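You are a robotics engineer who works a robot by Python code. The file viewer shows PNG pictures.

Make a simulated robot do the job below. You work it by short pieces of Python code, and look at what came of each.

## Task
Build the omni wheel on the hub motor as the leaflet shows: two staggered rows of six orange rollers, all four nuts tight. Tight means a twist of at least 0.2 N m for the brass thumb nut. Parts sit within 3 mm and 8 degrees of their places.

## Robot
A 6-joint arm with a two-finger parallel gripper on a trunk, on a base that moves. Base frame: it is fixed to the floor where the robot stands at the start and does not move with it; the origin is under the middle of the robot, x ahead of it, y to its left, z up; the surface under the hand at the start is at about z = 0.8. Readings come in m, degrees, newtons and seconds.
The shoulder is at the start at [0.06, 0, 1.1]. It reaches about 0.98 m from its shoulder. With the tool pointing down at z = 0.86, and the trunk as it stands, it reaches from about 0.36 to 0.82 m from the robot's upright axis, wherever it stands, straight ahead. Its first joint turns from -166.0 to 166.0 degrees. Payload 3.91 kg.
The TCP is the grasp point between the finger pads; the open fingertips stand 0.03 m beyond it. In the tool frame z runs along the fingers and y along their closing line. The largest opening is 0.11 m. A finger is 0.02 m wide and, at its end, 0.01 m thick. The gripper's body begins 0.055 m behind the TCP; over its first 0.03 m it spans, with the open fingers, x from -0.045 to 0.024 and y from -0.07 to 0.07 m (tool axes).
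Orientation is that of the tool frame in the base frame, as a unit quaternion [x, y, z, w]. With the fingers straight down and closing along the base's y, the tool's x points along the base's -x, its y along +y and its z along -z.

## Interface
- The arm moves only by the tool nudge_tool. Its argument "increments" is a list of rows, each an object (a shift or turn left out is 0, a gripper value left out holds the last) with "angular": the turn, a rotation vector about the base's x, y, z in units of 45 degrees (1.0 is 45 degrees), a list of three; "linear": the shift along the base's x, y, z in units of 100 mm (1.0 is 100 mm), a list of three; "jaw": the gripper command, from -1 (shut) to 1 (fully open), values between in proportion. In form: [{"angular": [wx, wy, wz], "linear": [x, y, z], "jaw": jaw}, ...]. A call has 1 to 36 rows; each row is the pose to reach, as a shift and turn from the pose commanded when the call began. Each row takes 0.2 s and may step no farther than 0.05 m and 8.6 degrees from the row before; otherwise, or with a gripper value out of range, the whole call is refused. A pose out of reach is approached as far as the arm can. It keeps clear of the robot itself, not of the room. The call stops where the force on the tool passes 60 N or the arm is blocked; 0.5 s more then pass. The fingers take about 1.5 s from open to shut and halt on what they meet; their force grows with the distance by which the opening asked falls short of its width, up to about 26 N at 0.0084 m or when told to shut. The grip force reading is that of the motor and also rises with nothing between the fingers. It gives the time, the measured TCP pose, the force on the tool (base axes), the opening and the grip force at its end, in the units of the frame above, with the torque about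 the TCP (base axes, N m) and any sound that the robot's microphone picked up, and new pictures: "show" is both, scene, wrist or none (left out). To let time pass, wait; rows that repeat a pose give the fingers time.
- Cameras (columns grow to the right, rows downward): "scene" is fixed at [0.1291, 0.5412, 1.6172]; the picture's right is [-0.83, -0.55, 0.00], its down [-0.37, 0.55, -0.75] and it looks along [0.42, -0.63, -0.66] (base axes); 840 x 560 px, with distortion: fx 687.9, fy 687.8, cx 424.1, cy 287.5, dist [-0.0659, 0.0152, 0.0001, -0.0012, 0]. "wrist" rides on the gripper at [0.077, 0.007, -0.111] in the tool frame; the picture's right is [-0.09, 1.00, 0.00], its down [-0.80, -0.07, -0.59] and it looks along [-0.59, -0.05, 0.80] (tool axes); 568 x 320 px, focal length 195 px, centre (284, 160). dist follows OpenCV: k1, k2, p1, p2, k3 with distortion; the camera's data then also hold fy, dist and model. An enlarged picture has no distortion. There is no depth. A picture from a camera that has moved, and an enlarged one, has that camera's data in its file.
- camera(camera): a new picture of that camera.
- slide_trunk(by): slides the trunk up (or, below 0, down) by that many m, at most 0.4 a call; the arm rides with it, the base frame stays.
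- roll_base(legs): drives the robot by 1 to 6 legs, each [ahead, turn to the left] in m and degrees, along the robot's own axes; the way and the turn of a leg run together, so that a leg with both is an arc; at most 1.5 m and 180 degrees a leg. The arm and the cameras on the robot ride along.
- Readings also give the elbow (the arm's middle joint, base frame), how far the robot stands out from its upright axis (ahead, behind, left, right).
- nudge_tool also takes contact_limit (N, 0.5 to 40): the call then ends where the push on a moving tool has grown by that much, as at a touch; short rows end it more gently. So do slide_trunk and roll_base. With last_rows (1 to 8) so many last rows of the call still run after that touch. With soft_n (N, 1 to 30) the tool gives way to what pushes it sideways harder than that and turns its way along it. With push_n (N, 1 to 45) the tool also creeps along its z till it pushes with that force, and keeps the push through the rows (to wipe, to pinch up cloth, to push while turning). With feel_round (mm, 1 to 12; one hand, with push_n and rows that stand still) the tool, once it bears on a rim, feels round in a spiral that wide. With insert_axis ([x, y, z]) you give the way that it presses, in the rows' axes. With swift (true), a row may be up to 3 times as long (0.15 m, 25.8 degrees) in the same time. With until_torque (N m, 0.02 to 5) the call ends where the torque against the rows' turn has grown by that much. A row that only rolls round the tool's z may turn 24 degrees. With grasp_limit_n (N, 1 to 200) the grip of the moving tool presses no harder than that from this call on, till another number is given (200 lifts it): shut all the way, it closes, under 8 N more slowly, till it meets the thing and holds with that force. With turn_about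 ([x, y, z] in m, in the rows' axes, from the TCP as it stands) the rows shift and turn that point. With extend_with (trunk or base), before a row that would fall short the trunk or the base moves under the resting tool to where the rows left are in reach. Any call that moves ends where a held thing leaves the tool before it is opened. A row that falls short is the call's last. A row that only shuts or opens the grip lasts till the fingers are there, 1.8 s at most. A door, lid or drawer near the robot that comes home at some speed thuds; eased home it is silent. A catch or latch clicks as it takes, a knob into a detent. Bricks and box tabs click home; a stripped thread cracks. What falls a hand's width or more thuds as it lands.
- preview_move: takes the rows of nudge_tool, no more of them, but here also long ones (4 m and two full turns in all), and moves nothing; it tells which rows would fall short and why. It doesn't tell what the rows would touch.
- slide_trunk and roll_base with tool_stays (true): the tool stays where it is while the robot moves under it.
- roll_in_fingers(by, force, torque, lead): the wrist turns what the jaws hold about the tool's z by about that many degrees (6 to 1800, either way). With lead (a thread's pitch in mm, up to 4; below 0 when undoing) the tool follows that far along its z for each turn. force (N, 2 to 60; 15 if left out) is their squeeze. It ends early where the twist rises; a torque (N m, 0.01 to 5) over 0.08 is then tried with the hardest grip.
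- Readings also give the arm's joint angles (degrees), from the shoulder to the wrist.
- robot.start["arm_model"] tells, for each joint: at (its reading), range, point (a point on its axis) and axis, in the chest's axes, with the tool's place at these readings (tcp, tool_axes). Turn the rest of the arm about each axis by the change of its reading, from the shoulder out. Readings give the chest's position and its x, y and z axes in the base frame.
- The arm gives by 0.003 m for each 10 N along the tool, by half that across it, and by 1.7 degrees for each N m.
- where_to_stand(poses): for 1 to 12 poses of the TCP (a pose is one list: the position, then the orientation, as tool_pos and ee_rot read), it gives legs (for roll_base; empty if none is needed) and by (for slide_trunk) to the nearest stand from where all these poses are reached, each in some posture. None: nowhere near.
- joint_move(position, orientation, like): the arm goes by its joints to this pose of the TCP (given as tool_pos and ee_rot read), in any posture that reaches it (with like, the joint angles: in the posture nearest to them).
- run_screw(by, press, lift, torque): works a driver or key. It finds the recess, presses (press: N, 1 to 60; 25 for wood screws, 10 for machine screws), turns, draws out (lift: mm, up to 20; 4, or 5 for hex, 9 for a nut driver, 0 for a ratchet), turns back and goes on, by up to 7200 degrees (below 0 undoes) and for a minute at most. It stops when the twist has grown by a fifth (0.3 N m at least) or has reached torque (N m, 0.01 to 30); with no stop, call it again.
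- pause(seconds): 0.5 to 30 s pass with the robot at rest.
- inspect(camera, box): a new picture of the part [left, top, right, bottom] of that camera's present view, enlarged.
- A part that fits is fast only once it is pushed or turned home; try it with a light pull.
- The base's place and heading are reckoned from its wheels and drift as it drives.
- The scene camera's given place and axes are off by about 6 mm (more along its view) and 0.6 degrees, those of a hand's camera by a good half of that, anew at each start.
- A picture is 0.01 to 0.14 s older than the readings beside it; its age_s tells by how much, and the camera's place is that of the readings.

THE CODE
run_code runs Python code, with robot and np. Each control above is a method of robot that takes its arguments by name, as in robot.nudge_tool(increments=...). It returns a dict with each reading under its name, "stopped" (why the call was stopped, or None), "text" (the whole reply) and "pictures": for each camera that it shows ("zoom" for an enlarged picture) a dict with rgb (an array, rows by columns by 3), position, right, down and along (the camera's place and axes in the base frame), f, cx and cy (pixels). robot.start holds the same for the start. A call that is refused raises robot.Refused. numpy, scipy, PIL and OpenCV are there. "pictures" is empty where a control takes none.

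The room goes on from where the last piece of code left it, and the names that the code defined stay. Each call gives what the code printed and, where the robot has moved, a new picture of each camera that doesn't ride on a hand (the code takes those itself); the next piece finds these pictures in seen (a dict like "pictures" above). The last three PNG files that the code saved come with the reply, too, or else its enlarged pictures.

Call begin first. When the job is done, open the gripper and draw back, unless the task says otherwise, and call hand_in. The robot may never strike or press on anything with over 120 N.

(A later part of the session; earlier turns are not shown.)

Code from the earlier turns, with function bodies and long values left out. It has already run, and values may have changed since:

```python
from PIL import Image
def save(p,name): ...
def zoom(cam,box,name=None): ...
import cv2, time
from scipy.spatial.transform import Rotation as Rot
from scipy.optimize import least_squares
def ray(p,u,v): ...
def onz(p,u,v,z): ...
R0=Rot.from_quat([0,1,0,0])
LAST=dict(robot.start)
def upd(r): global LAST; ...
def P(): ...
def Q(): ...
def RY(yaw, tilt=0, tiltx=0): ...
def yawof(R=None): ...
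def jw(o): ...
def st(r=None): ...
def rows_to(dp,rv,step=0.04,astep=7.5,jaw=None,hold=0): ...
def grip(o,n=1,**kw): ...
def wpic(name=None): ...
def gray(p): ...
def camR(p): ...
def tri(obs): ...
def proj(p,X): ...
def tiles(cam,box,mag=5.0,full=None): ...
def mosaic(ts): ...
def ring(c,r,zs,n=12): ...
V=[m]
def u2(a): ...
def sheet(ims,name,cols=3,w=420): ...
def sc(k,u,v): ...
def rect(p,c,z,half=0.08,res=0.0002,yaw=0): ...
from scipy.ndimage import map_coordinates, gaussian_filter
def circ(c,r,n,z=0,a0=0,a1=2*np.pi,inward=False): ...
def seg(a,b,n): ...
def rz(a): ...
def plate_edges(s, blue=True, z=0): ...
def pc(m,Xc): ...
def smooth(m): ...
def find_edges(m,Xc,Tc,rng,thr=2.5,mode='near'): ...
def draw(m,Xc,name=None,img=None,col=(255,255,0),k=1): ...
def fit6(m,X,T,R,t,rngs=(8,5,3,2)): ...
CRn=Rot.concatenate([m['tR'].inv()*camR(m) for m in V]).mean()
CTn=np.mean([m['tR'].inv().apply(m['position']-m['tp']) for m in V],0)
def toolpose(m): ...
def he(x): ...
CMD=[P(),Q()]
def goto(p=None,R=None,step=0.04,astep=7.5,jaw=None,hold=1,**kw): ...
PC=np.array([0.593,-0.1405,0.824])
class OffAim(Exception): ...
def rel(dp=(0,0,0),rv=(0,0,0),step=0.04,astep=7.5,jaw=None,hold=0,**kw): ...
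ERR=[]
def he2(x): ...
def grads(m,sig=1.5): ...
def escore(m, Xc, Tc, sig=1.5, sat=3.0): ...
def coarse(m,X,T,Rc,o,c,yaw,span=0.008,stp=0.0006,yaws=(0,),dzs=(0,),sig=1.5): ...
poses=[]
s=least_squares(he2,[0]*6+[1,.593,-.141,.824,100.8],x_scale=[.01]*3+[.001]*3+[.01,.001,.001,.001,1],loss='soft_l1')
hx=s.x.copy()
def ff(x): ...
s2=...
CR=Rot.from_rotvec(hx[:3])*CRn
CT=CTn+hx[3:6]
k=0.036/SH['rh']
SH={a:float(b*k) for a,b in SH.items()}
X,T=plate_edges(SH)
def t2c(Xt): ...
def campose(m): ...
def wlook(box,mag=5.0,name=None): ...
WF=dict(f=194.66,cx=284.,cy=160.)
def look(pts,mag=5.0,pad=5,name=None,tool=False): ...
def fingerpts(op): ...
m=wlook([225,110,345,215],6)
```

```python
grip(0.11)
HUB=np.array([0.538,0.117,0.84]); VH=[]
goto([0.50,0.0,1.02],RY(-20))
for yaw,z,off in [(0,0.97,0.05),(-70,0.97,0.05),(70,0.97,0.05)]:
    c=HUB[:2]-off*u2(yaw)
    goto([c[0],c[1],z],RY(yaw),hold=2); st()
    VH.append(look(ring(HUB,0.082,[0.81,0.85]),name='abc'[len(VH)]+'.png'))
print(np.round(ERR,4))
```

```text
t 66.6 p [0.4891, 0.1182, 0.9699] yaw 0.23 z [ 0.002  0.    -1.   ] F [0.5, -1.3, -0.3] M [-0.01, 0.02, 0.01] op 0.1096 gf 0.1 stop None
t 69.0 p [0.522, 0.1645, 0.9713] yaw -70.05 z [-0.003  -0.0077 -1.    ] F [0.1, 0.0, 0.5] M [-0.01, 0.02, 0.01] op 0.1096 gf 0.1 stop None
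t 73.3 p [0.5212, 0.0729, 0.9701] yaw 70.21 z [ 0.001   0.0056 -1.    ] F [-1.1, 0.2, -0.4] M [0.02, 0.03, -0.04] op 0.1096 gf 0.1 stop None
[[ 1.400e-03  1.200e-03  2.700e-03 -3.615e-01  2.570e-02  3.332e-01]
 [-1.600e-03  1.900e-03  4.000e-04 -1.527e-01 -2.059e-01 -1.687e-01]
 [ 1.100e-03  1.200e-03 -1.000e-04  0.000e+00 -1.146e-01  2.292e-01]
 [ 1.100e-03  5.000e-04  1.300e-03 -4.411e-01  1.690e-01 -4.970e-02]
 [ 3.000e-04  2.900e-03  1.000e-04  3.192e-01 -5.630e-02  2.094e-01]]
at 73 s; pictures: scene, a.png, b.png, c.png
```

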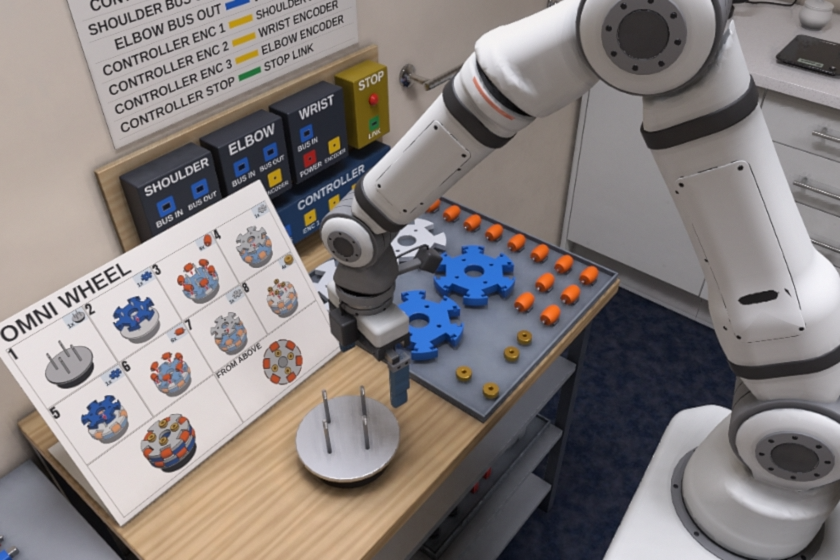

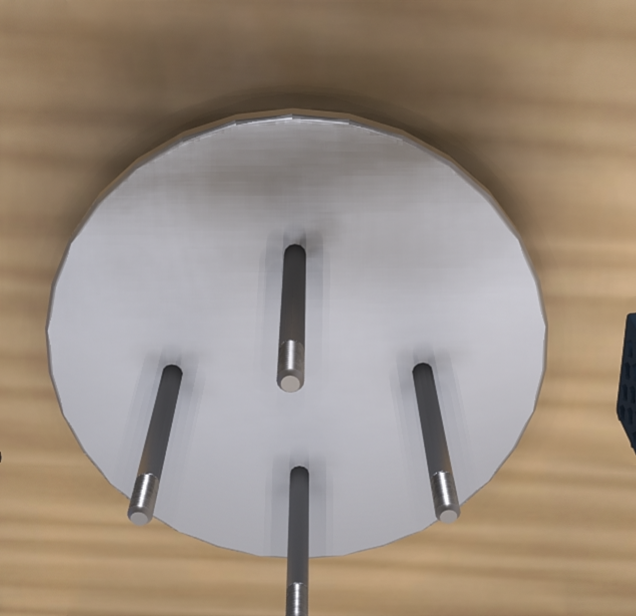

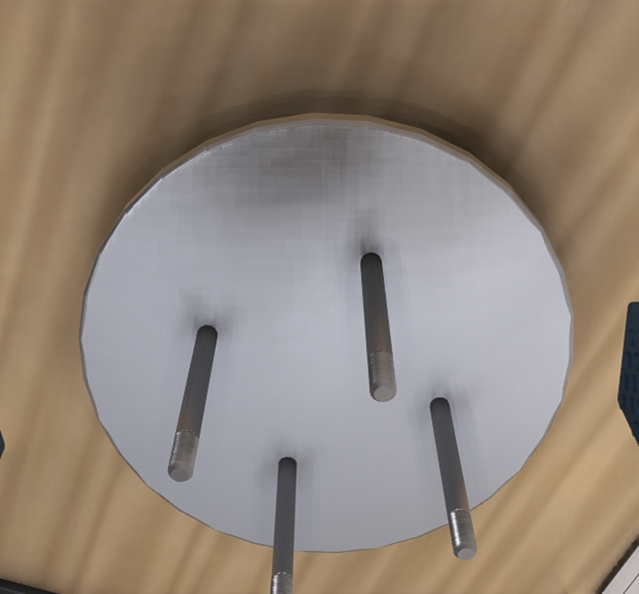

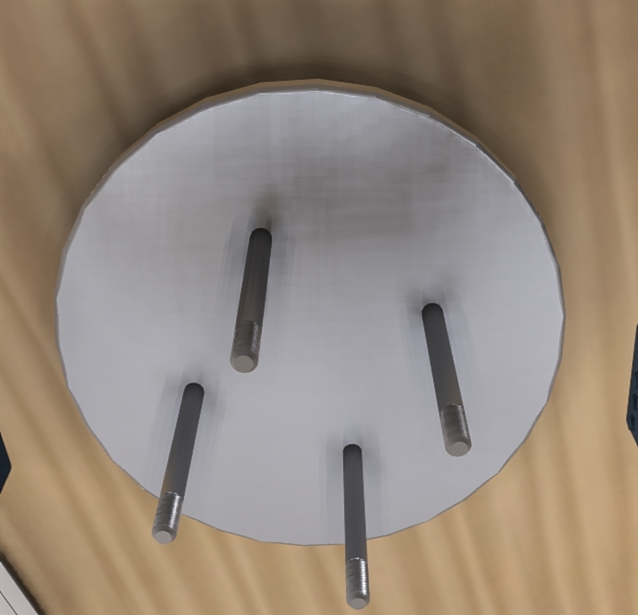

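```python
def wray(m,u,v):
    Rc,o=campose(m); d=Rc.apply([(u-m['cx'])/m['f'],(v-m['cy'])/m['f'],1]); return o,d/np.linalg.norm(d)
def w2c(m,Xw):
    Rc,o=campose(m); return Rc.inv().apply(np.atleast_2d(Xw)-o)
tips={'-x':[(0,290,383.5),(1,179.5,473),(2,457.5,448)],'+y':[(0,449,517),(1,383.5,394),(2,358,603)],'-y':[(0,139,518),(2,243.5,364)],'+x':[(1,465,553),(2,164,537)]}
feet={'-x':[(0,295,254),(1,207,334),(2,432,312)],'+y':[(0,422,372),(1,371,263),(2,352,453)],'-y':[(0,173,374),(1,288,465),(2,261,238)],'+x':[(0,299.5,474),(1,440,406),(2,194,391)]}
for n in tips:
    a=tri([wray(VH[k],u,v) for k,u,v in tips[n]]);b=tri([wray(VH[k],u,v) for k,u,v in feet[n]]);print(n,a[0].round(4),a[1],b[0].round(4),b[1])
```

```text
-x [0.5056 0.1151 0.9106] [0.0005, 0.0002, 0.0003] [0.5054 0.115  0.8446] [0.0006, 0.0005, 0.0003]
+y [0.544  0.1479 0.911 ] [0.0004, 0.0004, 0.0002] [0.5439 0.1479 0.845 ] [0.0008, 0.0005, 0.0005]
-y [0.538  0.0768 0.911 ] [0.0005, 0.0005] [0.5383 0.0767 0.8448] [0.0005, 0.0007, 0.0003]
+x [0.5767 0.1097 0.9112] [0.0002, 0.0002] [0.5768 0.1094 0.8446] [0.0006, 0.0007, 0.0003]
at 73 s; pictures: none, as the robot has not moved
```

```python
HUB=np.array([0.5411,0.1123,0.8448]);HYAW=-4.5;ZT=0.911
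goto([0.47,-0.05,0.98],RY(0))
goto([0.43,-0.14,0.92],RY(0),hold=2);st()
VN=[wlook([100,20,480,170],4,'a.png')]
goto([0.44,-0.33,0.92],RY(-90),hold=2);st()
VR=[wlook([200,10,420,200],5,'b.png')]
goto([0.42,-0.35,0.92],RY(0),hold=2);st()
VR.append(wlook([140,20,400,200],5,'c.png'))
```

```text
t 77.0 p [0.4297, -0.1403, 0.9224] yaw -0.11 z [ 0.002 -0.002 -1.   ] F [-0.1, 0.0, -0.2] M [0.03, -0.03, 0.02] op 0.1096 gf 0.0 stop None
t 80.1 p [0.4426, -0.3251, 0.9209] yaw -90.00 z [-0.0057 -0.0028 -1.    ] F [0.1, 0.0, -0.4] M [0.0, 0.0, 0.04] op 0.1096 gf 0.0 stop None
t 83.0 p [0.4208, -0.3477, 0.9203] yaw 0.34 z [ 0.004 -0.002 -1.   ] F [-0.5, -0.3, -0.3] M [-0.03, 0.0, -0.01] op 0.1096 gf 0.1 stop None
at 83 s; pictures: scene, a.png, b.png, c.png
```

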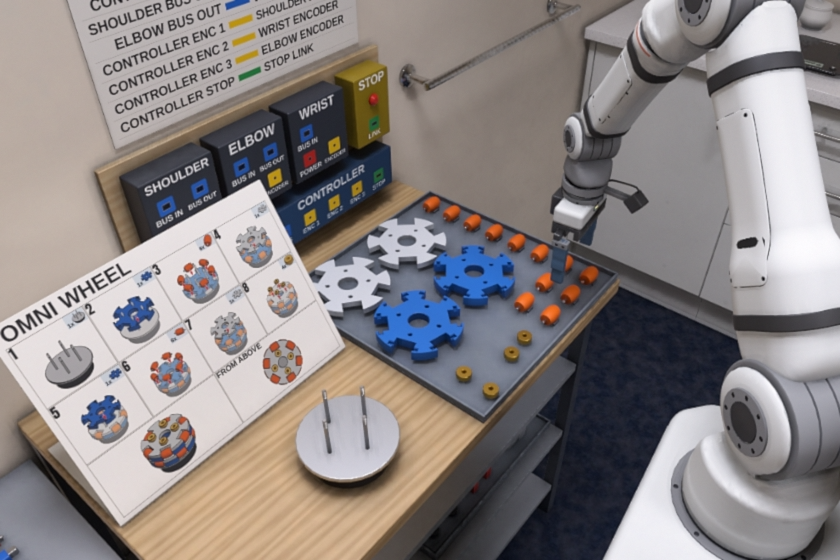

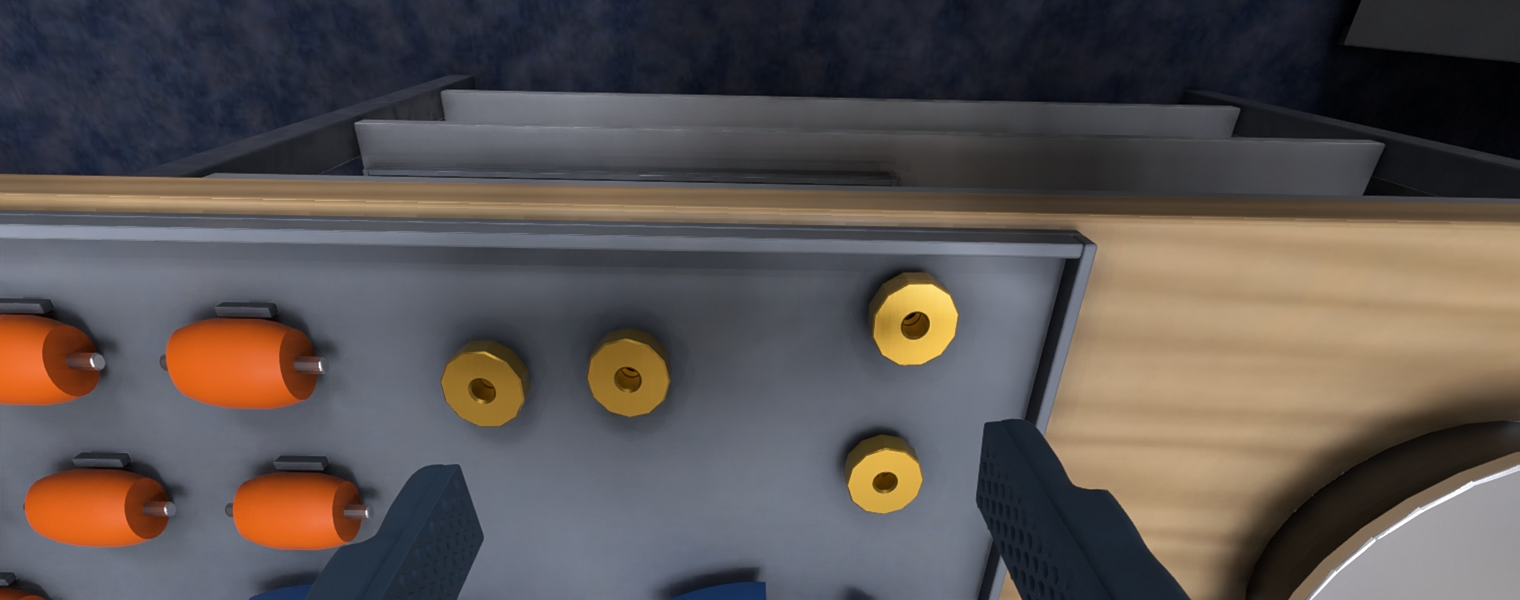

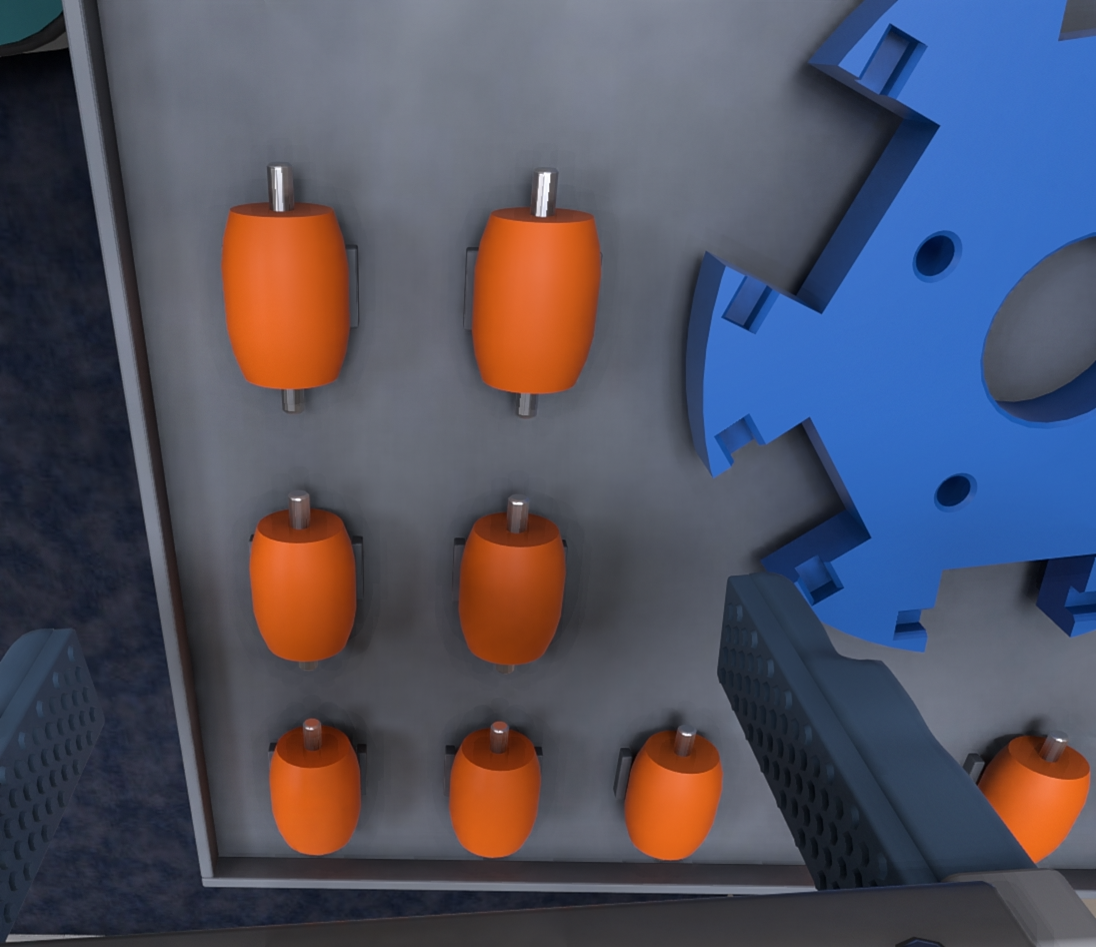

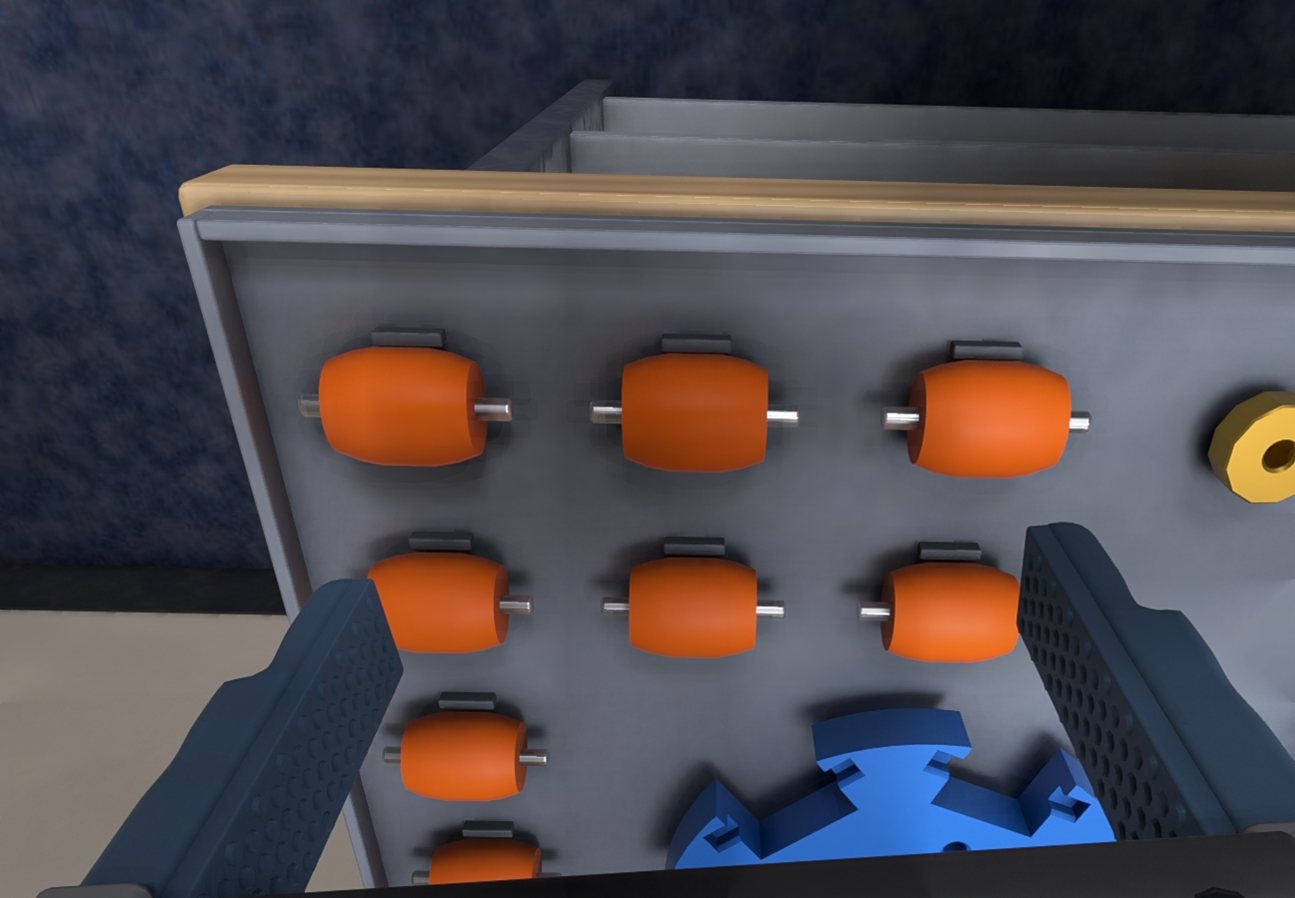

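```python
poses=[]
PC=np.array([0.5929,-0.1406,0.8321])
for m in V:
    Rc,o=campose(m)
    sco,cc,yw=coarse(m,X,T,Rc,o,PC,100.9,0.003)
    R,t,e,med=fit6(m,X,T,Rc.inv()*rz(yw),Rc.inv().apply(cc-o),(6,4,3,2)); poses.append([R,t,e])
# thickness scan
sc_=[]
hs=np.arange(0.006,0.022,0.0002)
for h in hs:
    tot=[]
    for m,(R,t,e) in zip(V,poses):
        cam=R.inv().apply(-t); N=np.cross(T,[0,0,1]); vis=((cam-X)*N).sum(1)/np.linalg.norm(cam-X,axis=1)>0.3
        vis&=np.linalg.norm(X[:,:2],axis=1)>0.065
        if vis.sum()>3: tot.append(escore(m,R.apply(X[vis]-[0,0,h])+t,R.apply(T[vis]),0.8,10))
    sc_.append(np.mean(tot))
print('thick',hs[np.argmax(sc_)],np.round(sc_,2))
def rectp(m,R,t,c,z,hw,hh,res,yaw=0):
    A,B=np.meshgrid(np.arange(-hw,hw,res)+res/2,-(np.arange(-hh,hh,res)+res/2))
    Xp=rz(yaw).apply(np.stack([A+c[0],B+c[1],np.full_like(A,z)],-1).reshape(-1,3))
    uv=pc(m,R.apply(Xp)+t).astype(np.float32).reshape(A.shape+(2,))
    return cv2.remap(np.asarray(m['rgb']).astype(np.uint8),uv[...,0],uv[...,1],cv2.INTER_CUBIC)
ims=[]
for k,pk in [(3,5),(6,2),(11,1),(11,2),(10,0),(13,3)]:
    R,t,_=poses[k]; print(k,pk,rz(-60*pk).apply(R.inv().apply(-t)).round(3))
    im=rectp(V[k],R,t,(0.064,0.02),0,0.012,0.012,0.00005,60*pk)
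    for i in range(0,480,40): im[i,:6]=255; im[:6,i]=255
    ims.append(im)
sheet(ims,'a.png',3,480)
```

```text
thick 0.016399999999999984 [0.01 0.02 0.02 0.01 0.01 0.01 0.02 0.01 0.02 0.02 0.02 0.01 0.01 0.01
 0.02 0.01 0.01 0.01 0.01 0.02 0.02 0.02 0.02 0.02 0.02 0.02 0.02 0.02
 0.02 0.02 0.02 0.02 0.02 0.02 0.03 0.02 0.03 0.03 0.03 0.03 0.03 0.04
 0.05 0.07 0.09 0.14 0.22 0.34 0.43 0.62 0.78 0.86 0.89 0.87 0.81 0.67
 0.48 0.36 0.25 0.17 0.14 0.12 0.11 0.1  0.1  0.09 0.1  0.11 0.11 0.12
 0.12 0.12 0.12 0.13 0.14 0.14 0.16 0.16 0.17 0.18]
3 5 [ 0.123 -0.01   0.206]
6 2 [0.136 0.007 0.204]
11 1 [0.197 0.058 0.183]
11 2 [ 0.149 -0.142  0.183]
10 0 [ 0.012 -0.001  0.266]
13 3 [ 0.133 -0.232  0.168]
at 83 s; pictures: a.png
```

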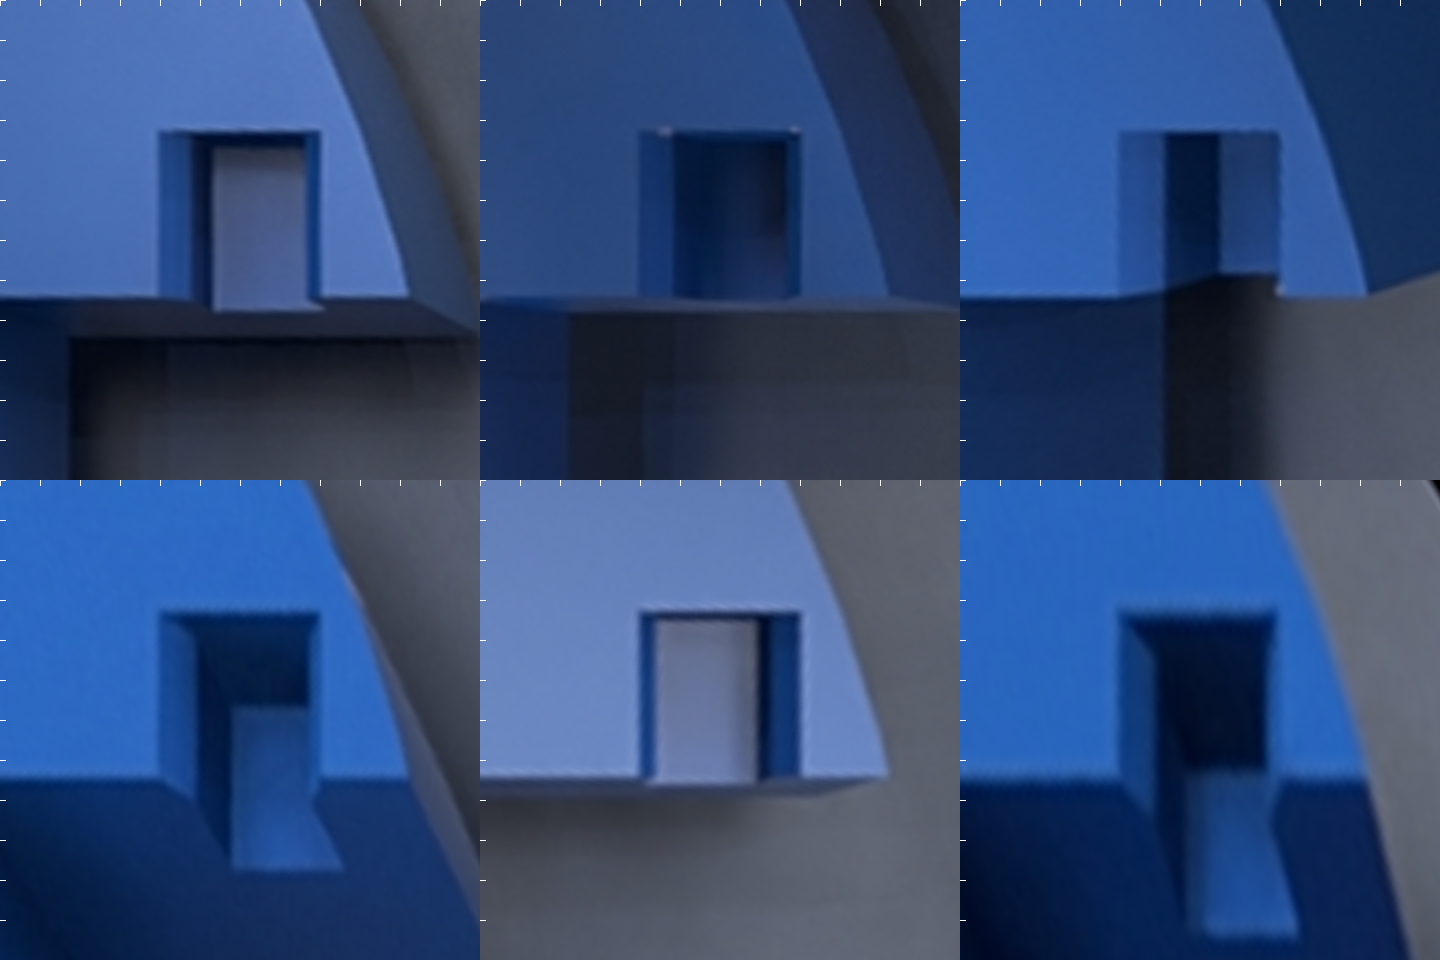

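```python
RS=dict(rm=0.012,re=0.0095,hl=0.015,ra=0.002,ha=0.0225)
def roller_edges(c,a,cam,s=None,axle=True,n=14):
    # silhouette of barrel (centre c, axis a) as seen from cam; all in one frame. returns X,T,kind
    s=RS if s is None else s
    a=a/np.linalg.norm(a); v=cam-c; va=v@a; e1=v-va*a; d=np.linalg.norm(e1); e1/=d; e2=np.cross(a,e1)
    Xs=[];Ts=[];K=[]
    def side(sv,r,dr,kind):
        cs=np.clip((r+dr*(va-sv))/d,-1,1); sn=np.sqrt(1-cs**2)
        for sg in(-1,1):
            rad=np.outer(cs,e1)+sg*np.outer(sn,e2)
            Xs.append(c+np.outer(sv,a)+r[:,None]*rad);Ts.append(sg*(a+dr[:,None]*rad));K.extend([kind]*len(sv))
    sv=np.linspace(-0.92,0.92,n)*s['hl']; k=(s['rm']-s['re'])/s['hl']**2
    side(sv,s['rm']-k*sv**2,-2*k*sv,0)
    for sg in(-1,1):
        facing=sg*va>s['hl']
        th=np.radians(np.r_[np.linspace(-65,-22,5),np.linspace(22,65,5)])+(np.pi if facing else 0)
        rad=np.outer(np.cos(th),e1)+np.outer(np.sin(th),e2); tan=np.cross(a,rad)
        Xs.append(c+sg*s['hl']*a+s['re']*rad);Ts.append(tan);K.extend([1]*len(th))
        if axle:
            sv=sg*np.linspace(s['hl']+0.003,s['ha']-0.001,4); side(sv,np.full(4,s['ra']),np.zeros(4),2)
            th=np.radians([-35,0,35])+(np.pi if sg*va>s['ha'] else 0); rad=np.outer(np.cos(th),e1)+np.outer(np.sin(th),e2)
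            Xs.append(c+sg*s['ha']*a+s['ra']*rad);Ts.append(np.cross(a,rad));K.extend([3]*3)
    return np.vstack(Xs),np.vstack(Ts),np.array(K)
def orange(m):
    if '_or' not in m:
        im=np.asarray(m['rgb']).astype(np.float32)
        o=(im[...,0]-im[...,2])/(im[...,0]+im[...,2]+20); 
        m['_or']=dict(m,rgb=np.clip(o*200+60,0,255)[...,None].repeat(3,2)); 
        for k in list(m['_or']):
            if k.startswith('_'): del m['_or'][k]
    return m['_or']
obsR=[tri([wray(VR[0],286,296),wray(VR[1],990,418)]),tri([wray(VR[0],303,585),wray(VR[1],695,412)]),tri([wray(VR[0],512,588),wray(VR[1],692,607)])]
print(obsR)
cs=[o[0] for o in obsR]
kk=['rm','re','hl','ra','ha']
def allres(x,E=None,rng=None):
    s=dict(zip(kk,x[:5])); out=[];i=0;En=[]
    for j,m in enumerate(VR):
        Rc,o=campose(m); o=o+(x[17:20] if j else 0)
        for k in range(3):
            c=x[5+4*k:8+4*k];a=np.r_[u2(x[8+4*k]),0]
            Xw,Tw,K=roller_edges(c,a,o,s); Xc=Rc.inv().apply(Xw-o)
            if E is None:
                En.append(find_edges(m,Xc,Rc.inv().apply(Tw),rng,thr=8))
            else:
                q,n,ok=E[i];i+=1;out.append(((pc(m,Xc)-q)*n).sum(1)[ok])
    return En if E is None else np.r_[np.concatenate(out),x[17:20]/0.001]
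x=np.r_[[RS[k] for k in kk],np.concatenate([np.r_[c,86] for c in cs]),0,0,0]
for rng in(10,8,6,4,3,2):
    E=allres(x,None,rng); s=least_squares(allres,x,args=(E,),loss='cauchy',f_scale=max(.4,rng/6),x_scale=[1e-3]*5+[1e-3,1e-3,1e-3,1]*3+[1e-3]*3);x=s.x
print(x.round(5),np.median(abs(s.fun)))
RS=dict(zip(kk,map(float,x[:5])))
for j,m in enumerate(VR):
    Rc,o=campose(m); o=o+(x[17:20] if j else 0)
    Xc=np.vstack([Rc.inv().apply(roller_edges(x[5+4*k:8+4*k],np.r_[u2(x[8+4*k]),0],o)[0]-o) for k in range(3)])
    im=draw(m,Xc,col=(0,255,0)); uv=pc(m,Xc).astype(int); Image.fromarray(im[uv[:,1].min()-20:uv[:,1].max()+20,uv[:,0].min()-20:uv[:,0].max()+20]).save('ab'[j]+'.png')
```

```text
[(array([ 0.42114992, -0.28109211,  0.81877887]), [0.0, 0.0]), (array([ 0.41413559, -0.34854018,  0.81781758]), [0.0004, 0.0004]), (array([ 0.46651436, -0.35435398,  0.81727961]), [0.0005, 0.0005])]
[ 1.334000e-02  1.027000e-02  1.600000e-02  1.010000e-03  2.330000e-02
  4.212100e-01 -2.811800e-01  8.182800e-01  8.384226e+01  4.141100e-01
 -3.477600e-01  8.185600e-01  8.390470e+01  4.658000e-01 -3.532400e-01
  8.185700e-01  8.398524e+01 -1.100000e-04  1.110000e-03 -7.200000e-04] 0.2918074832771783
at 83 s; pictures: a.png, b.png
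```

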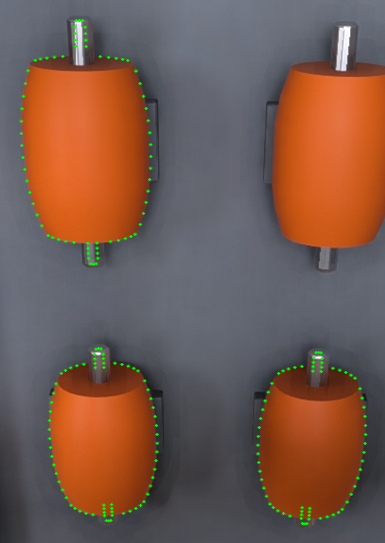

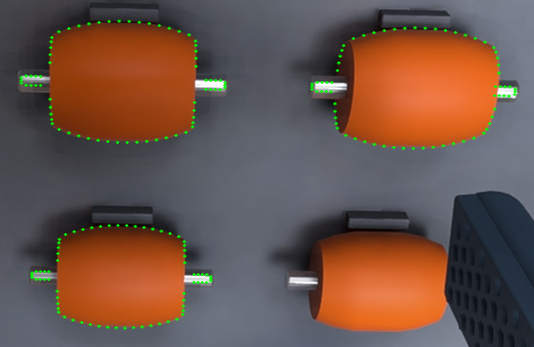

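```python
RS.update(ra=0.0024,ha=0.0238)
XB,TB=plate_edges(SH,True); XG,TG=plate_edges(SH,False)
goto([0.50,-0.2,1.08],RY(0))
r=upd(robot.slide_trunk(by=-0.12)); st(); print(r['joint angles'],r['chest position']); CMD[:]=[CMD[0]+[0,0,-0.12],CMD[1]]; print(P()-CMD[0])
def c2t(R,t): return CR*R,CT+CR.apply(t)
def fit_plate(m,c,yaw,blue=True,span=0.003,yaws=(0,),dzs=(0,),name=None,sel=None):
    X,T=(XB,TB) if blue else (XG,TG)
    if sel is not None: X,T=X[sel],T[sel]
    Rc,o=campose(m)
    sco,cc,yw=coarse(m,X,T,Rc,o,np.array(c),yaw,span,yaws=yaws,dzs=dzs)
    R,t,e,med=fit6(m,X,T,Rc.inv()*rz(yw),Rc.inv().apply(cc-o),(6,4,3,2))
    Rw=Rc*R; tw=o+Rc.apply(t); Rt,tt=c2t(R,t)
    if name: draw(m,R.apply(X)+t,name,col=(255,0,0) if not blue else (255,255,0))
    return dict(Rw=Rw,tw=tw,Rt=Rt,tt=tt,R=R,t=t,n=int(e[2].sum()),med=med,score=sco,eul=Rw.as_euler('xyz',degrees=True))
def show(f): print('n',f['n'],'med %.2f'%f['med'],'world',f['tw'].round(4),f['eul'].round(2),'tool mm',(f['tt']*1000).round(2),(R0.inv()*f['Rt']).as_euler('xyz',degrees=True).round(2))
def see_plate(c,yaw,blue=True,mag=4.0,**kw):
    m=look(ring(c,0.078,[c[2]],24),mag); return m,fit_plate(m,c,yaw,blue,**kw)
goto([PC[0],PC[1],0.93],RY(10.9)); goto([PC[0],PC[1],0.875],hold=2); st(); print(LAST['joint angles'])
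m,f=see_plate(PC,100.9,name='a.png'); show(f)
```

```text
t 86.9 p [0.5017, -0.2005, 0.9584] yaw 0.11 z [ 0.004  0.    -1.   ] F [-0.6, -0.2, -0.6] M [0.0, 0.0, -0.02] op 0.1096 gf 0.1 stop None
[24.4, 18.2, 0.0, 107.2, 0.0, 54.4, -24.5] [-0.0003, -0.0, 0.9786]
[ 0.0017 -0.0005 -0.0016]
t 89.2 p [0.5964, -0.138, 0.8753] yaw 10.67 z [-0.0018 -0.0022 -1.    ] F [-0.1, 0.1, 0.7] M [0.0, 0.01, -0.01] op 0.1096 gf 0.0 stop None
[14.4, 33.0, 0.0, 98.2, -0.2, 48.8, -25.0]
n 290 med 0.12 world [ 0.5926 -0.14    0.8327] [ 1.0000e-02 -8.0000e-02  1.0095e+02] tool mm [ 2.75 -1.68 42.44] [-0.1  -0.17 90.25]
at 89 s; pictures: scene, a.png
```

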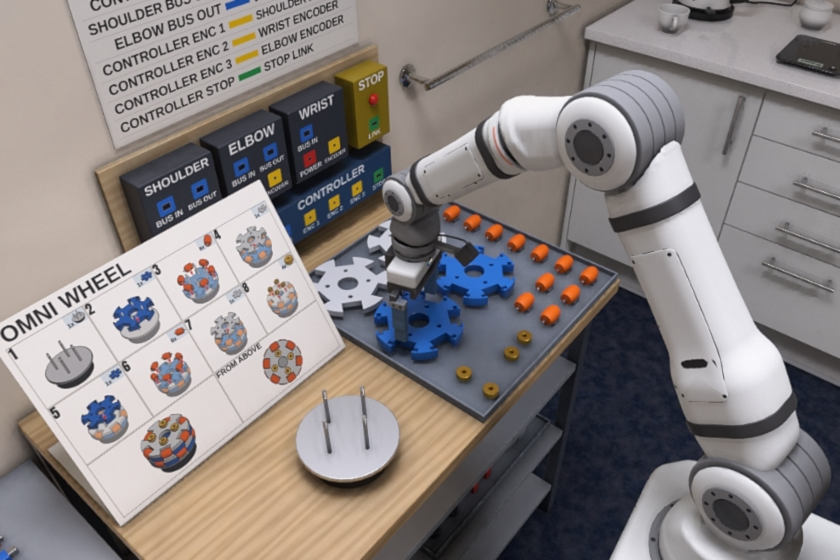

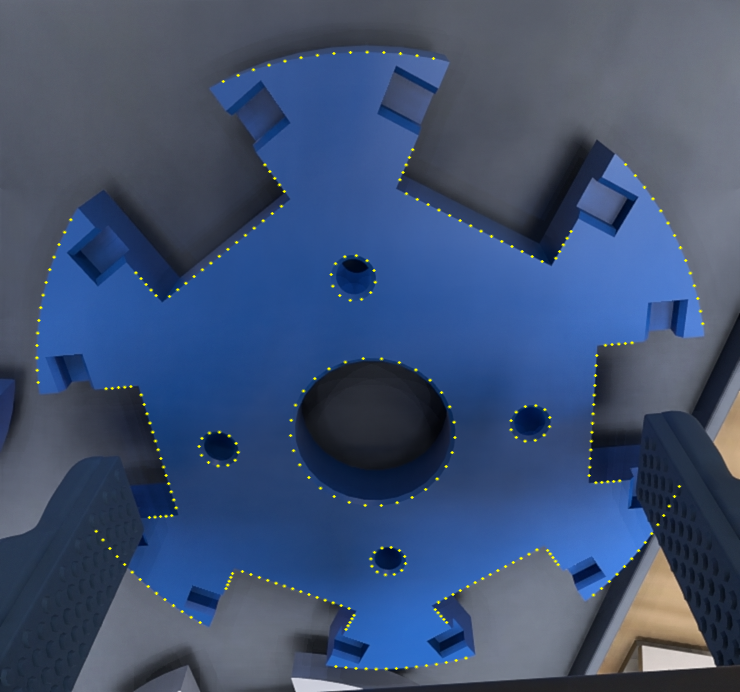

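```python
def yerr(f,target=90,mod=60):
    a=(R0.inv()*f['Rt']).as_euler('xyz',degrees=True)[2]
    return (a-target+mod/2)%mod-mod/2
def centre_on_plate(c,yaw,blue,zt,tol=0.0006,n=4):
    for i in range(n):
        m,f=see_plate(c,yaw,blue); show(f); c=f['tw'];yaw=f['eul'][2]
        d=Q().apply(f['tt']-[0,0,zt]); a=yerr(f)
        if np.abs(d).max()<tol and abs(a)<0.5: break
        if i<n-1: rel(d,(0,0,a),hold=2,step=0.01)
    return m,f
m,f=centre_on_plate(PC,100.9,True,0.036)
rel((0,0,-0.018),step=0.006,hold=2,contact_limit=6); st()
m,f=centre_on_plate(PC,100.9,True,0.018); save(m,'a.png')
```

```text
n 291 med 0.12 world [ 0.5926 -0.14    0.8327] [ 2.0000e-02 -8.0000e-02  1.0095e+02] tool mm [ 2.75 -1.68 42.44] [-0.1  -0.17 90.25]
n 285 med 0.12 world [ 0.5929 -0.14    0.8318] [-5.0000e-02 -9.0000e-02  1.0088e+02] tool mm [ 0.34  1.01 35.94] [-6.000e-02 -1.500e-01  8.974e+01]
n 283 med 0.13 world [ 0.5923 -0.1415  0.831 ] [-1.0000e-02 -2.0000e-02  1.0089e+02] tool mm [ 1.700e-01 -1.000e-02  3.559e+01] [-8.000e-02 -1.700e-01  8.974e+01]
t 91.8 p [0.5931, -0.1416, 0.8496] yaw 11.14 z [ 2.e-04 -2.e-03 -1.e+00] F [-0.1, -0.4, -0.1] M [0.0, 0.01, -0.02] op 0.1096 gf 0.0 stop None
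n 277 med 0.16 world [ 0.5931 -0.1406  0.8323] [-2.0000e-02 -2.0000e-02  1.0087e+02] tool mm [-0.08  0.54 17.66] [-5.000e-02 -1.400e-01  8.975e+01]
at 92 s; pictures: scene, a.png
```

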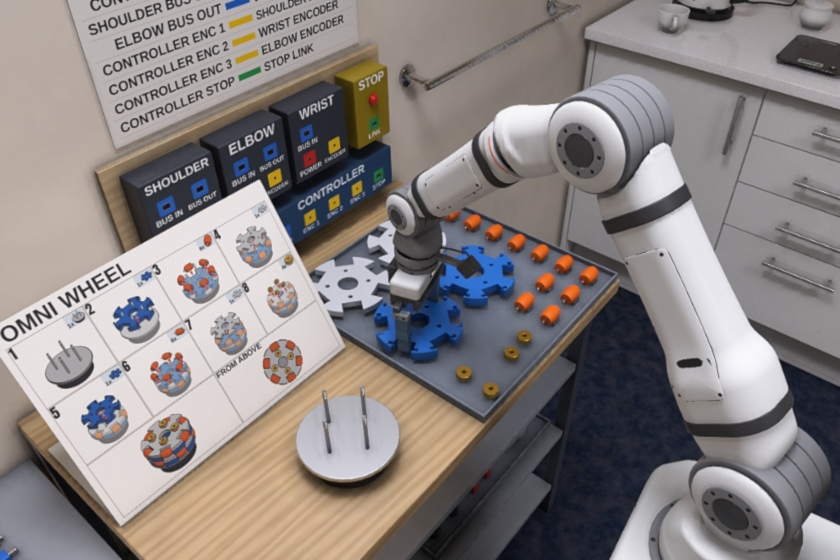

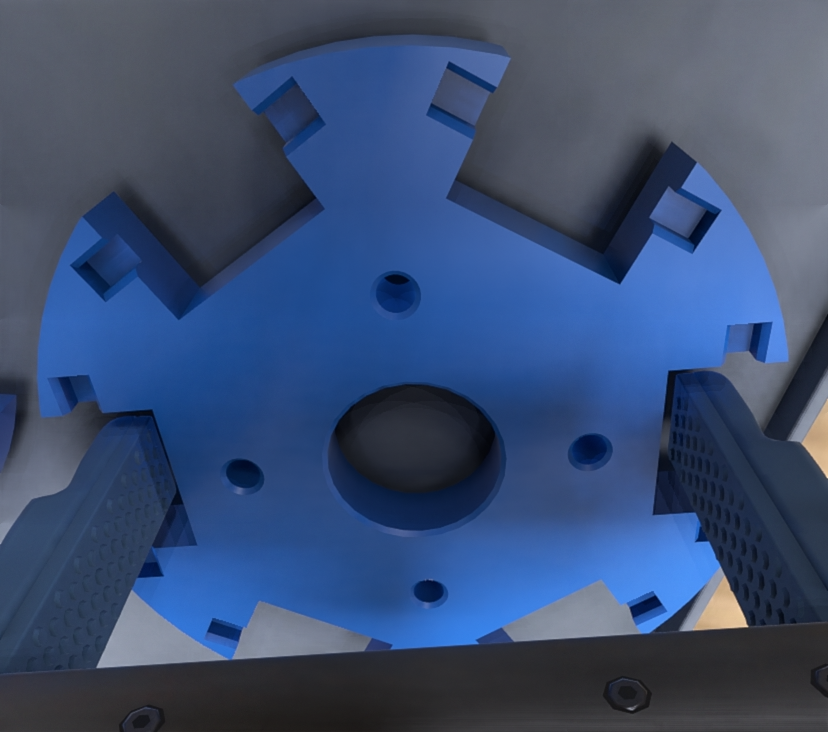

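```python
grip(0.085,2); st()
m,f=see_plate(PC,100.9); show(f)
rel((0,0,0.012),step=0.004,hold=2); st()
def inhand(f,blue=True,name=None,mag=4.0):
    X,T=(XB,TB) if blue else (XG,TG)
    m=look(f['Rt'].apply(ring((0,0),0.078,[0],24))+f['tt'],mag,tool=True)
    R,t,e,med=fit6(m,X,T,f['R'],f['t'],(10,6,4,3,2)); Rc,o=campose(m); Rt,tt=c2t(R,t)
    if name: draw(m,R.apply(X)+t,name,col=(255,0,0) if not blue else (255,255,0))
    return m,dict(Rw=Rc*R,tw=o+Rc.apply(t),Rt=Rt,tt=tt,R=R,t=t,n=int(e[2].sum()),med=med,eul=(Rc*R).as_euler('xyz',degrees=True))
m,f=inhand(f); show(f)
goto([CMD[0][0],CMD[0][1],0.98],step=0.02,hold=2); st()
m,fh=inhand(f,name='a.png'); show(fh)
```

```text
t 92.8 p [0.5933, -0.1416, 0.8493] yaw 10.67 z [-0.0018 -0.0022 -1.    ] F [-0.1, 0.5, 0.7] M [0.05, 0.07, -0.02] op 0.0999 gf 26.1 stop None
n 269 med 0.17 world [ 0.5926 -0.1404  0.8316] [ 4.0000e-02 -8.0000e-02  1.0095e+02] tool mm [ 0.16  0.33 17.29] [-9.000e-02 -1.600e-01  9.025e+01]
t 93.9 p [0.5919, -0.1404, 0.863] yaw 10.67 z [-0.0018 -0.0022 -1.    ] F [-0.3, 0.6, -2.7] M [0.01, 0.02, -0.04] op 0.0999 gf 26.1 stop None
n 269 med 0.19 world [ 0.5919 -0.14    0.8448] [ 3.0000e-02 -1.0000e-02  1.0094e+02] tool mm [ 0.16  0.33 17.3 ] [-9.000e-02 -1.300e-01  9.025e+01]
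t 95.8 p [0.5936, -0.1406, 0.9802] yaw 10.67 z [-0.0018 -0.0022 -1.    ] F [0.8, 0.6, -2.4] M [-0.02, 0.03, 0.01] op 0.0999 gf 26.9 stop None
n 269 med 0.19 world [ 0.5927 -0.141   0.9626] [ 3.0000e-02 -1.0000e-02  1.0087e+02] tool mm [ 0.13  0.33 17.35] [-0.11 -0.12 90.24]
at 96 s; pictures: scene, a.png
```

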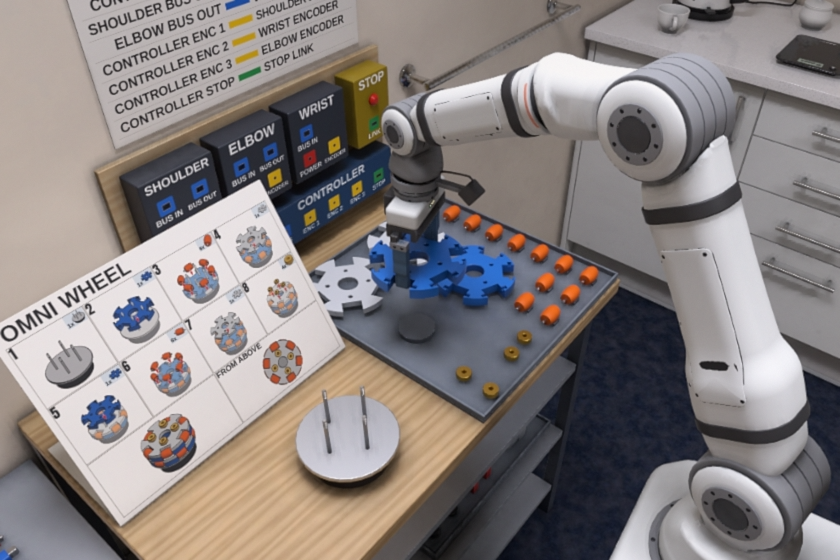

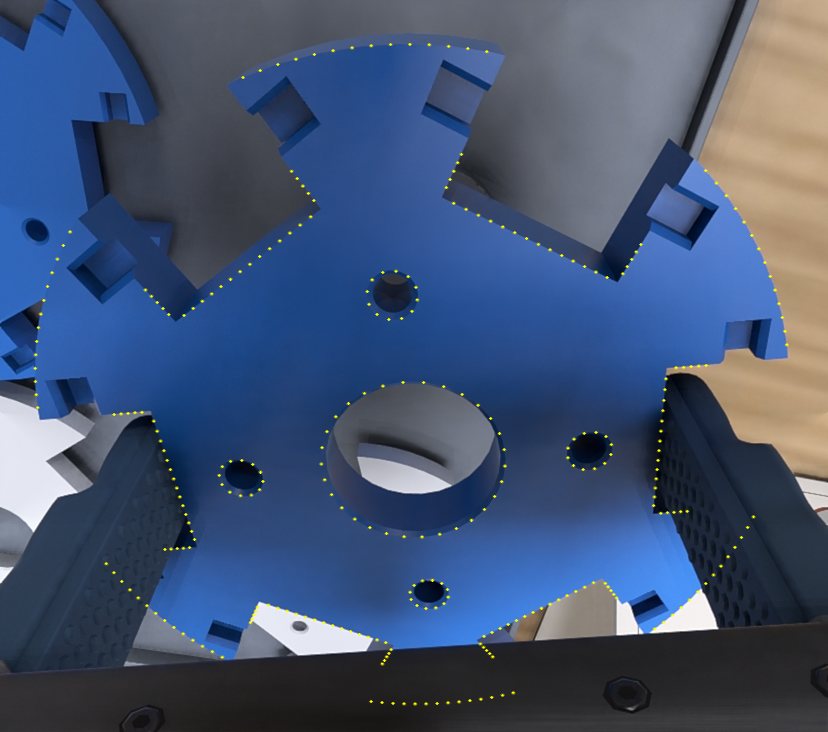

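```python
HS=dict(rs=0.003,L=0.066,rt=0.002,rf=0.072)
def hub_edges(cam,s=None,z0=0.003,flange=True):
    s=HS if s is None else s
    Xs=[];Ts=[]
    for k in range(4):
        c=np.r_[0.036*u2(90*k),0]; v=(cam-c)*[1,1,0]; d=np.linalg.norm(v); v/=d; w=np.cross([0,0,1],v); cs=s['rs']/d
        for sg in(-1,1):
            b=c+s['rs']*(cs*v+sg*np.sqrt(1-cs*cs)*w); p,t=seg(b+[0,0,z0],b+[0,0,s['L']-0.002],14);Xs.append(p);Ts.append(t)
        p,t=circ(c,s['rt'],10,s['L']);Xs.append(p);Ts.append(t)
        if flange:
            a=np.arctan2(v[1],v[0]); p,t=circ(c,s['rs'],5,0,a-1,a+1);Xs.append(p);Ts.append(t)
    return np.vstack(Xs),np.vstack(Ts)
kk=['rs','L','rt']
def hres(x,E=None,rng=None):
    s=dict(HS);s.update(zip(kk,x[:3]));out=[]
    for j,m in enumerate(VH):
        Rc,o=campose(m);c=x[3+4*j:6+4*j];R=rz(x[6+4*j])
        Xh,Th=hub_edges(R.inv().apply(o-c),s);Xc=Rc.inv().apply(R.apply(Xh)+c-o)
        if E is None: out.append(find_edges(m,Xc,(Rc.inv()*R).apply(Th),rng,thr=5))
        else: q,n,ok=E[j];out.append(((pc(m,Xc)-q)*n).sum(1)[ok])
    return out if E is None else np.concatenate(out)
x=np.r_[[HS[k] for k in kk],np.tile(np.r_[HUB,HYAW],3)]
for rng in(6,4,3,2):
    E=hres(x,None,rng);s=least_squares(hres,x,args=(E,),loss='cauchy',f_scale=max(.4,rng/6),x_scale=[1e-3]*3+[1e-3,1e-3,1e-3,1]*3);x=s.x
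print(x[:3].round(5),x[3:].reshape(3,4).round(4),np.median(abs(s.fun)))
HS.update(zip(kk,map(float,x[:3])));hm=x[3:].reshape(3,4).mean(0);HUB=hm[:3];HYAW=hm[3];ZT=HUB[2]+HS['L']
def tool_for(f,c,yaw):
    R=rz(yaw)*f['Rt'].inv(); return np.array(c)-R.apply(f['tt']),R
p,R=tool_for(fh,[HUB[0],HUB[1],ZT+0.0164+0.035],HYAW+90); print(p,yawof(R))
goto([0.55,-0.08,0.985],R); goto(p,R,hold=2); st()
m=wlook([150,30,420,215],4,'a.png')
zoom('scene',[280,330,440,480],'b.png')
```

```text
[0.00292 0.06713 0.00195] [[ 0.5417  0.1119  0.8423 -4.5015]
 [ 0.5418  0.111   0.8427 -4.461 ]
 [ 0.5417  0.1135  0.8426 -4.5374]] 0.13877347109058014
[0.541857   0.11183622 0.97839001] -4.744122451474326
t 98.8 p [0.5422, 0.113, 0.978] yaw -4.70 z [-3.e-04 -8.e-03 -1.e+00] F [0.2, -0.7, -2.1] M [0.01, 0.04, -0.01] op 0.0999 gf 25.5 stop None
at 99 s; pictures: scene, a.png, b.png
```

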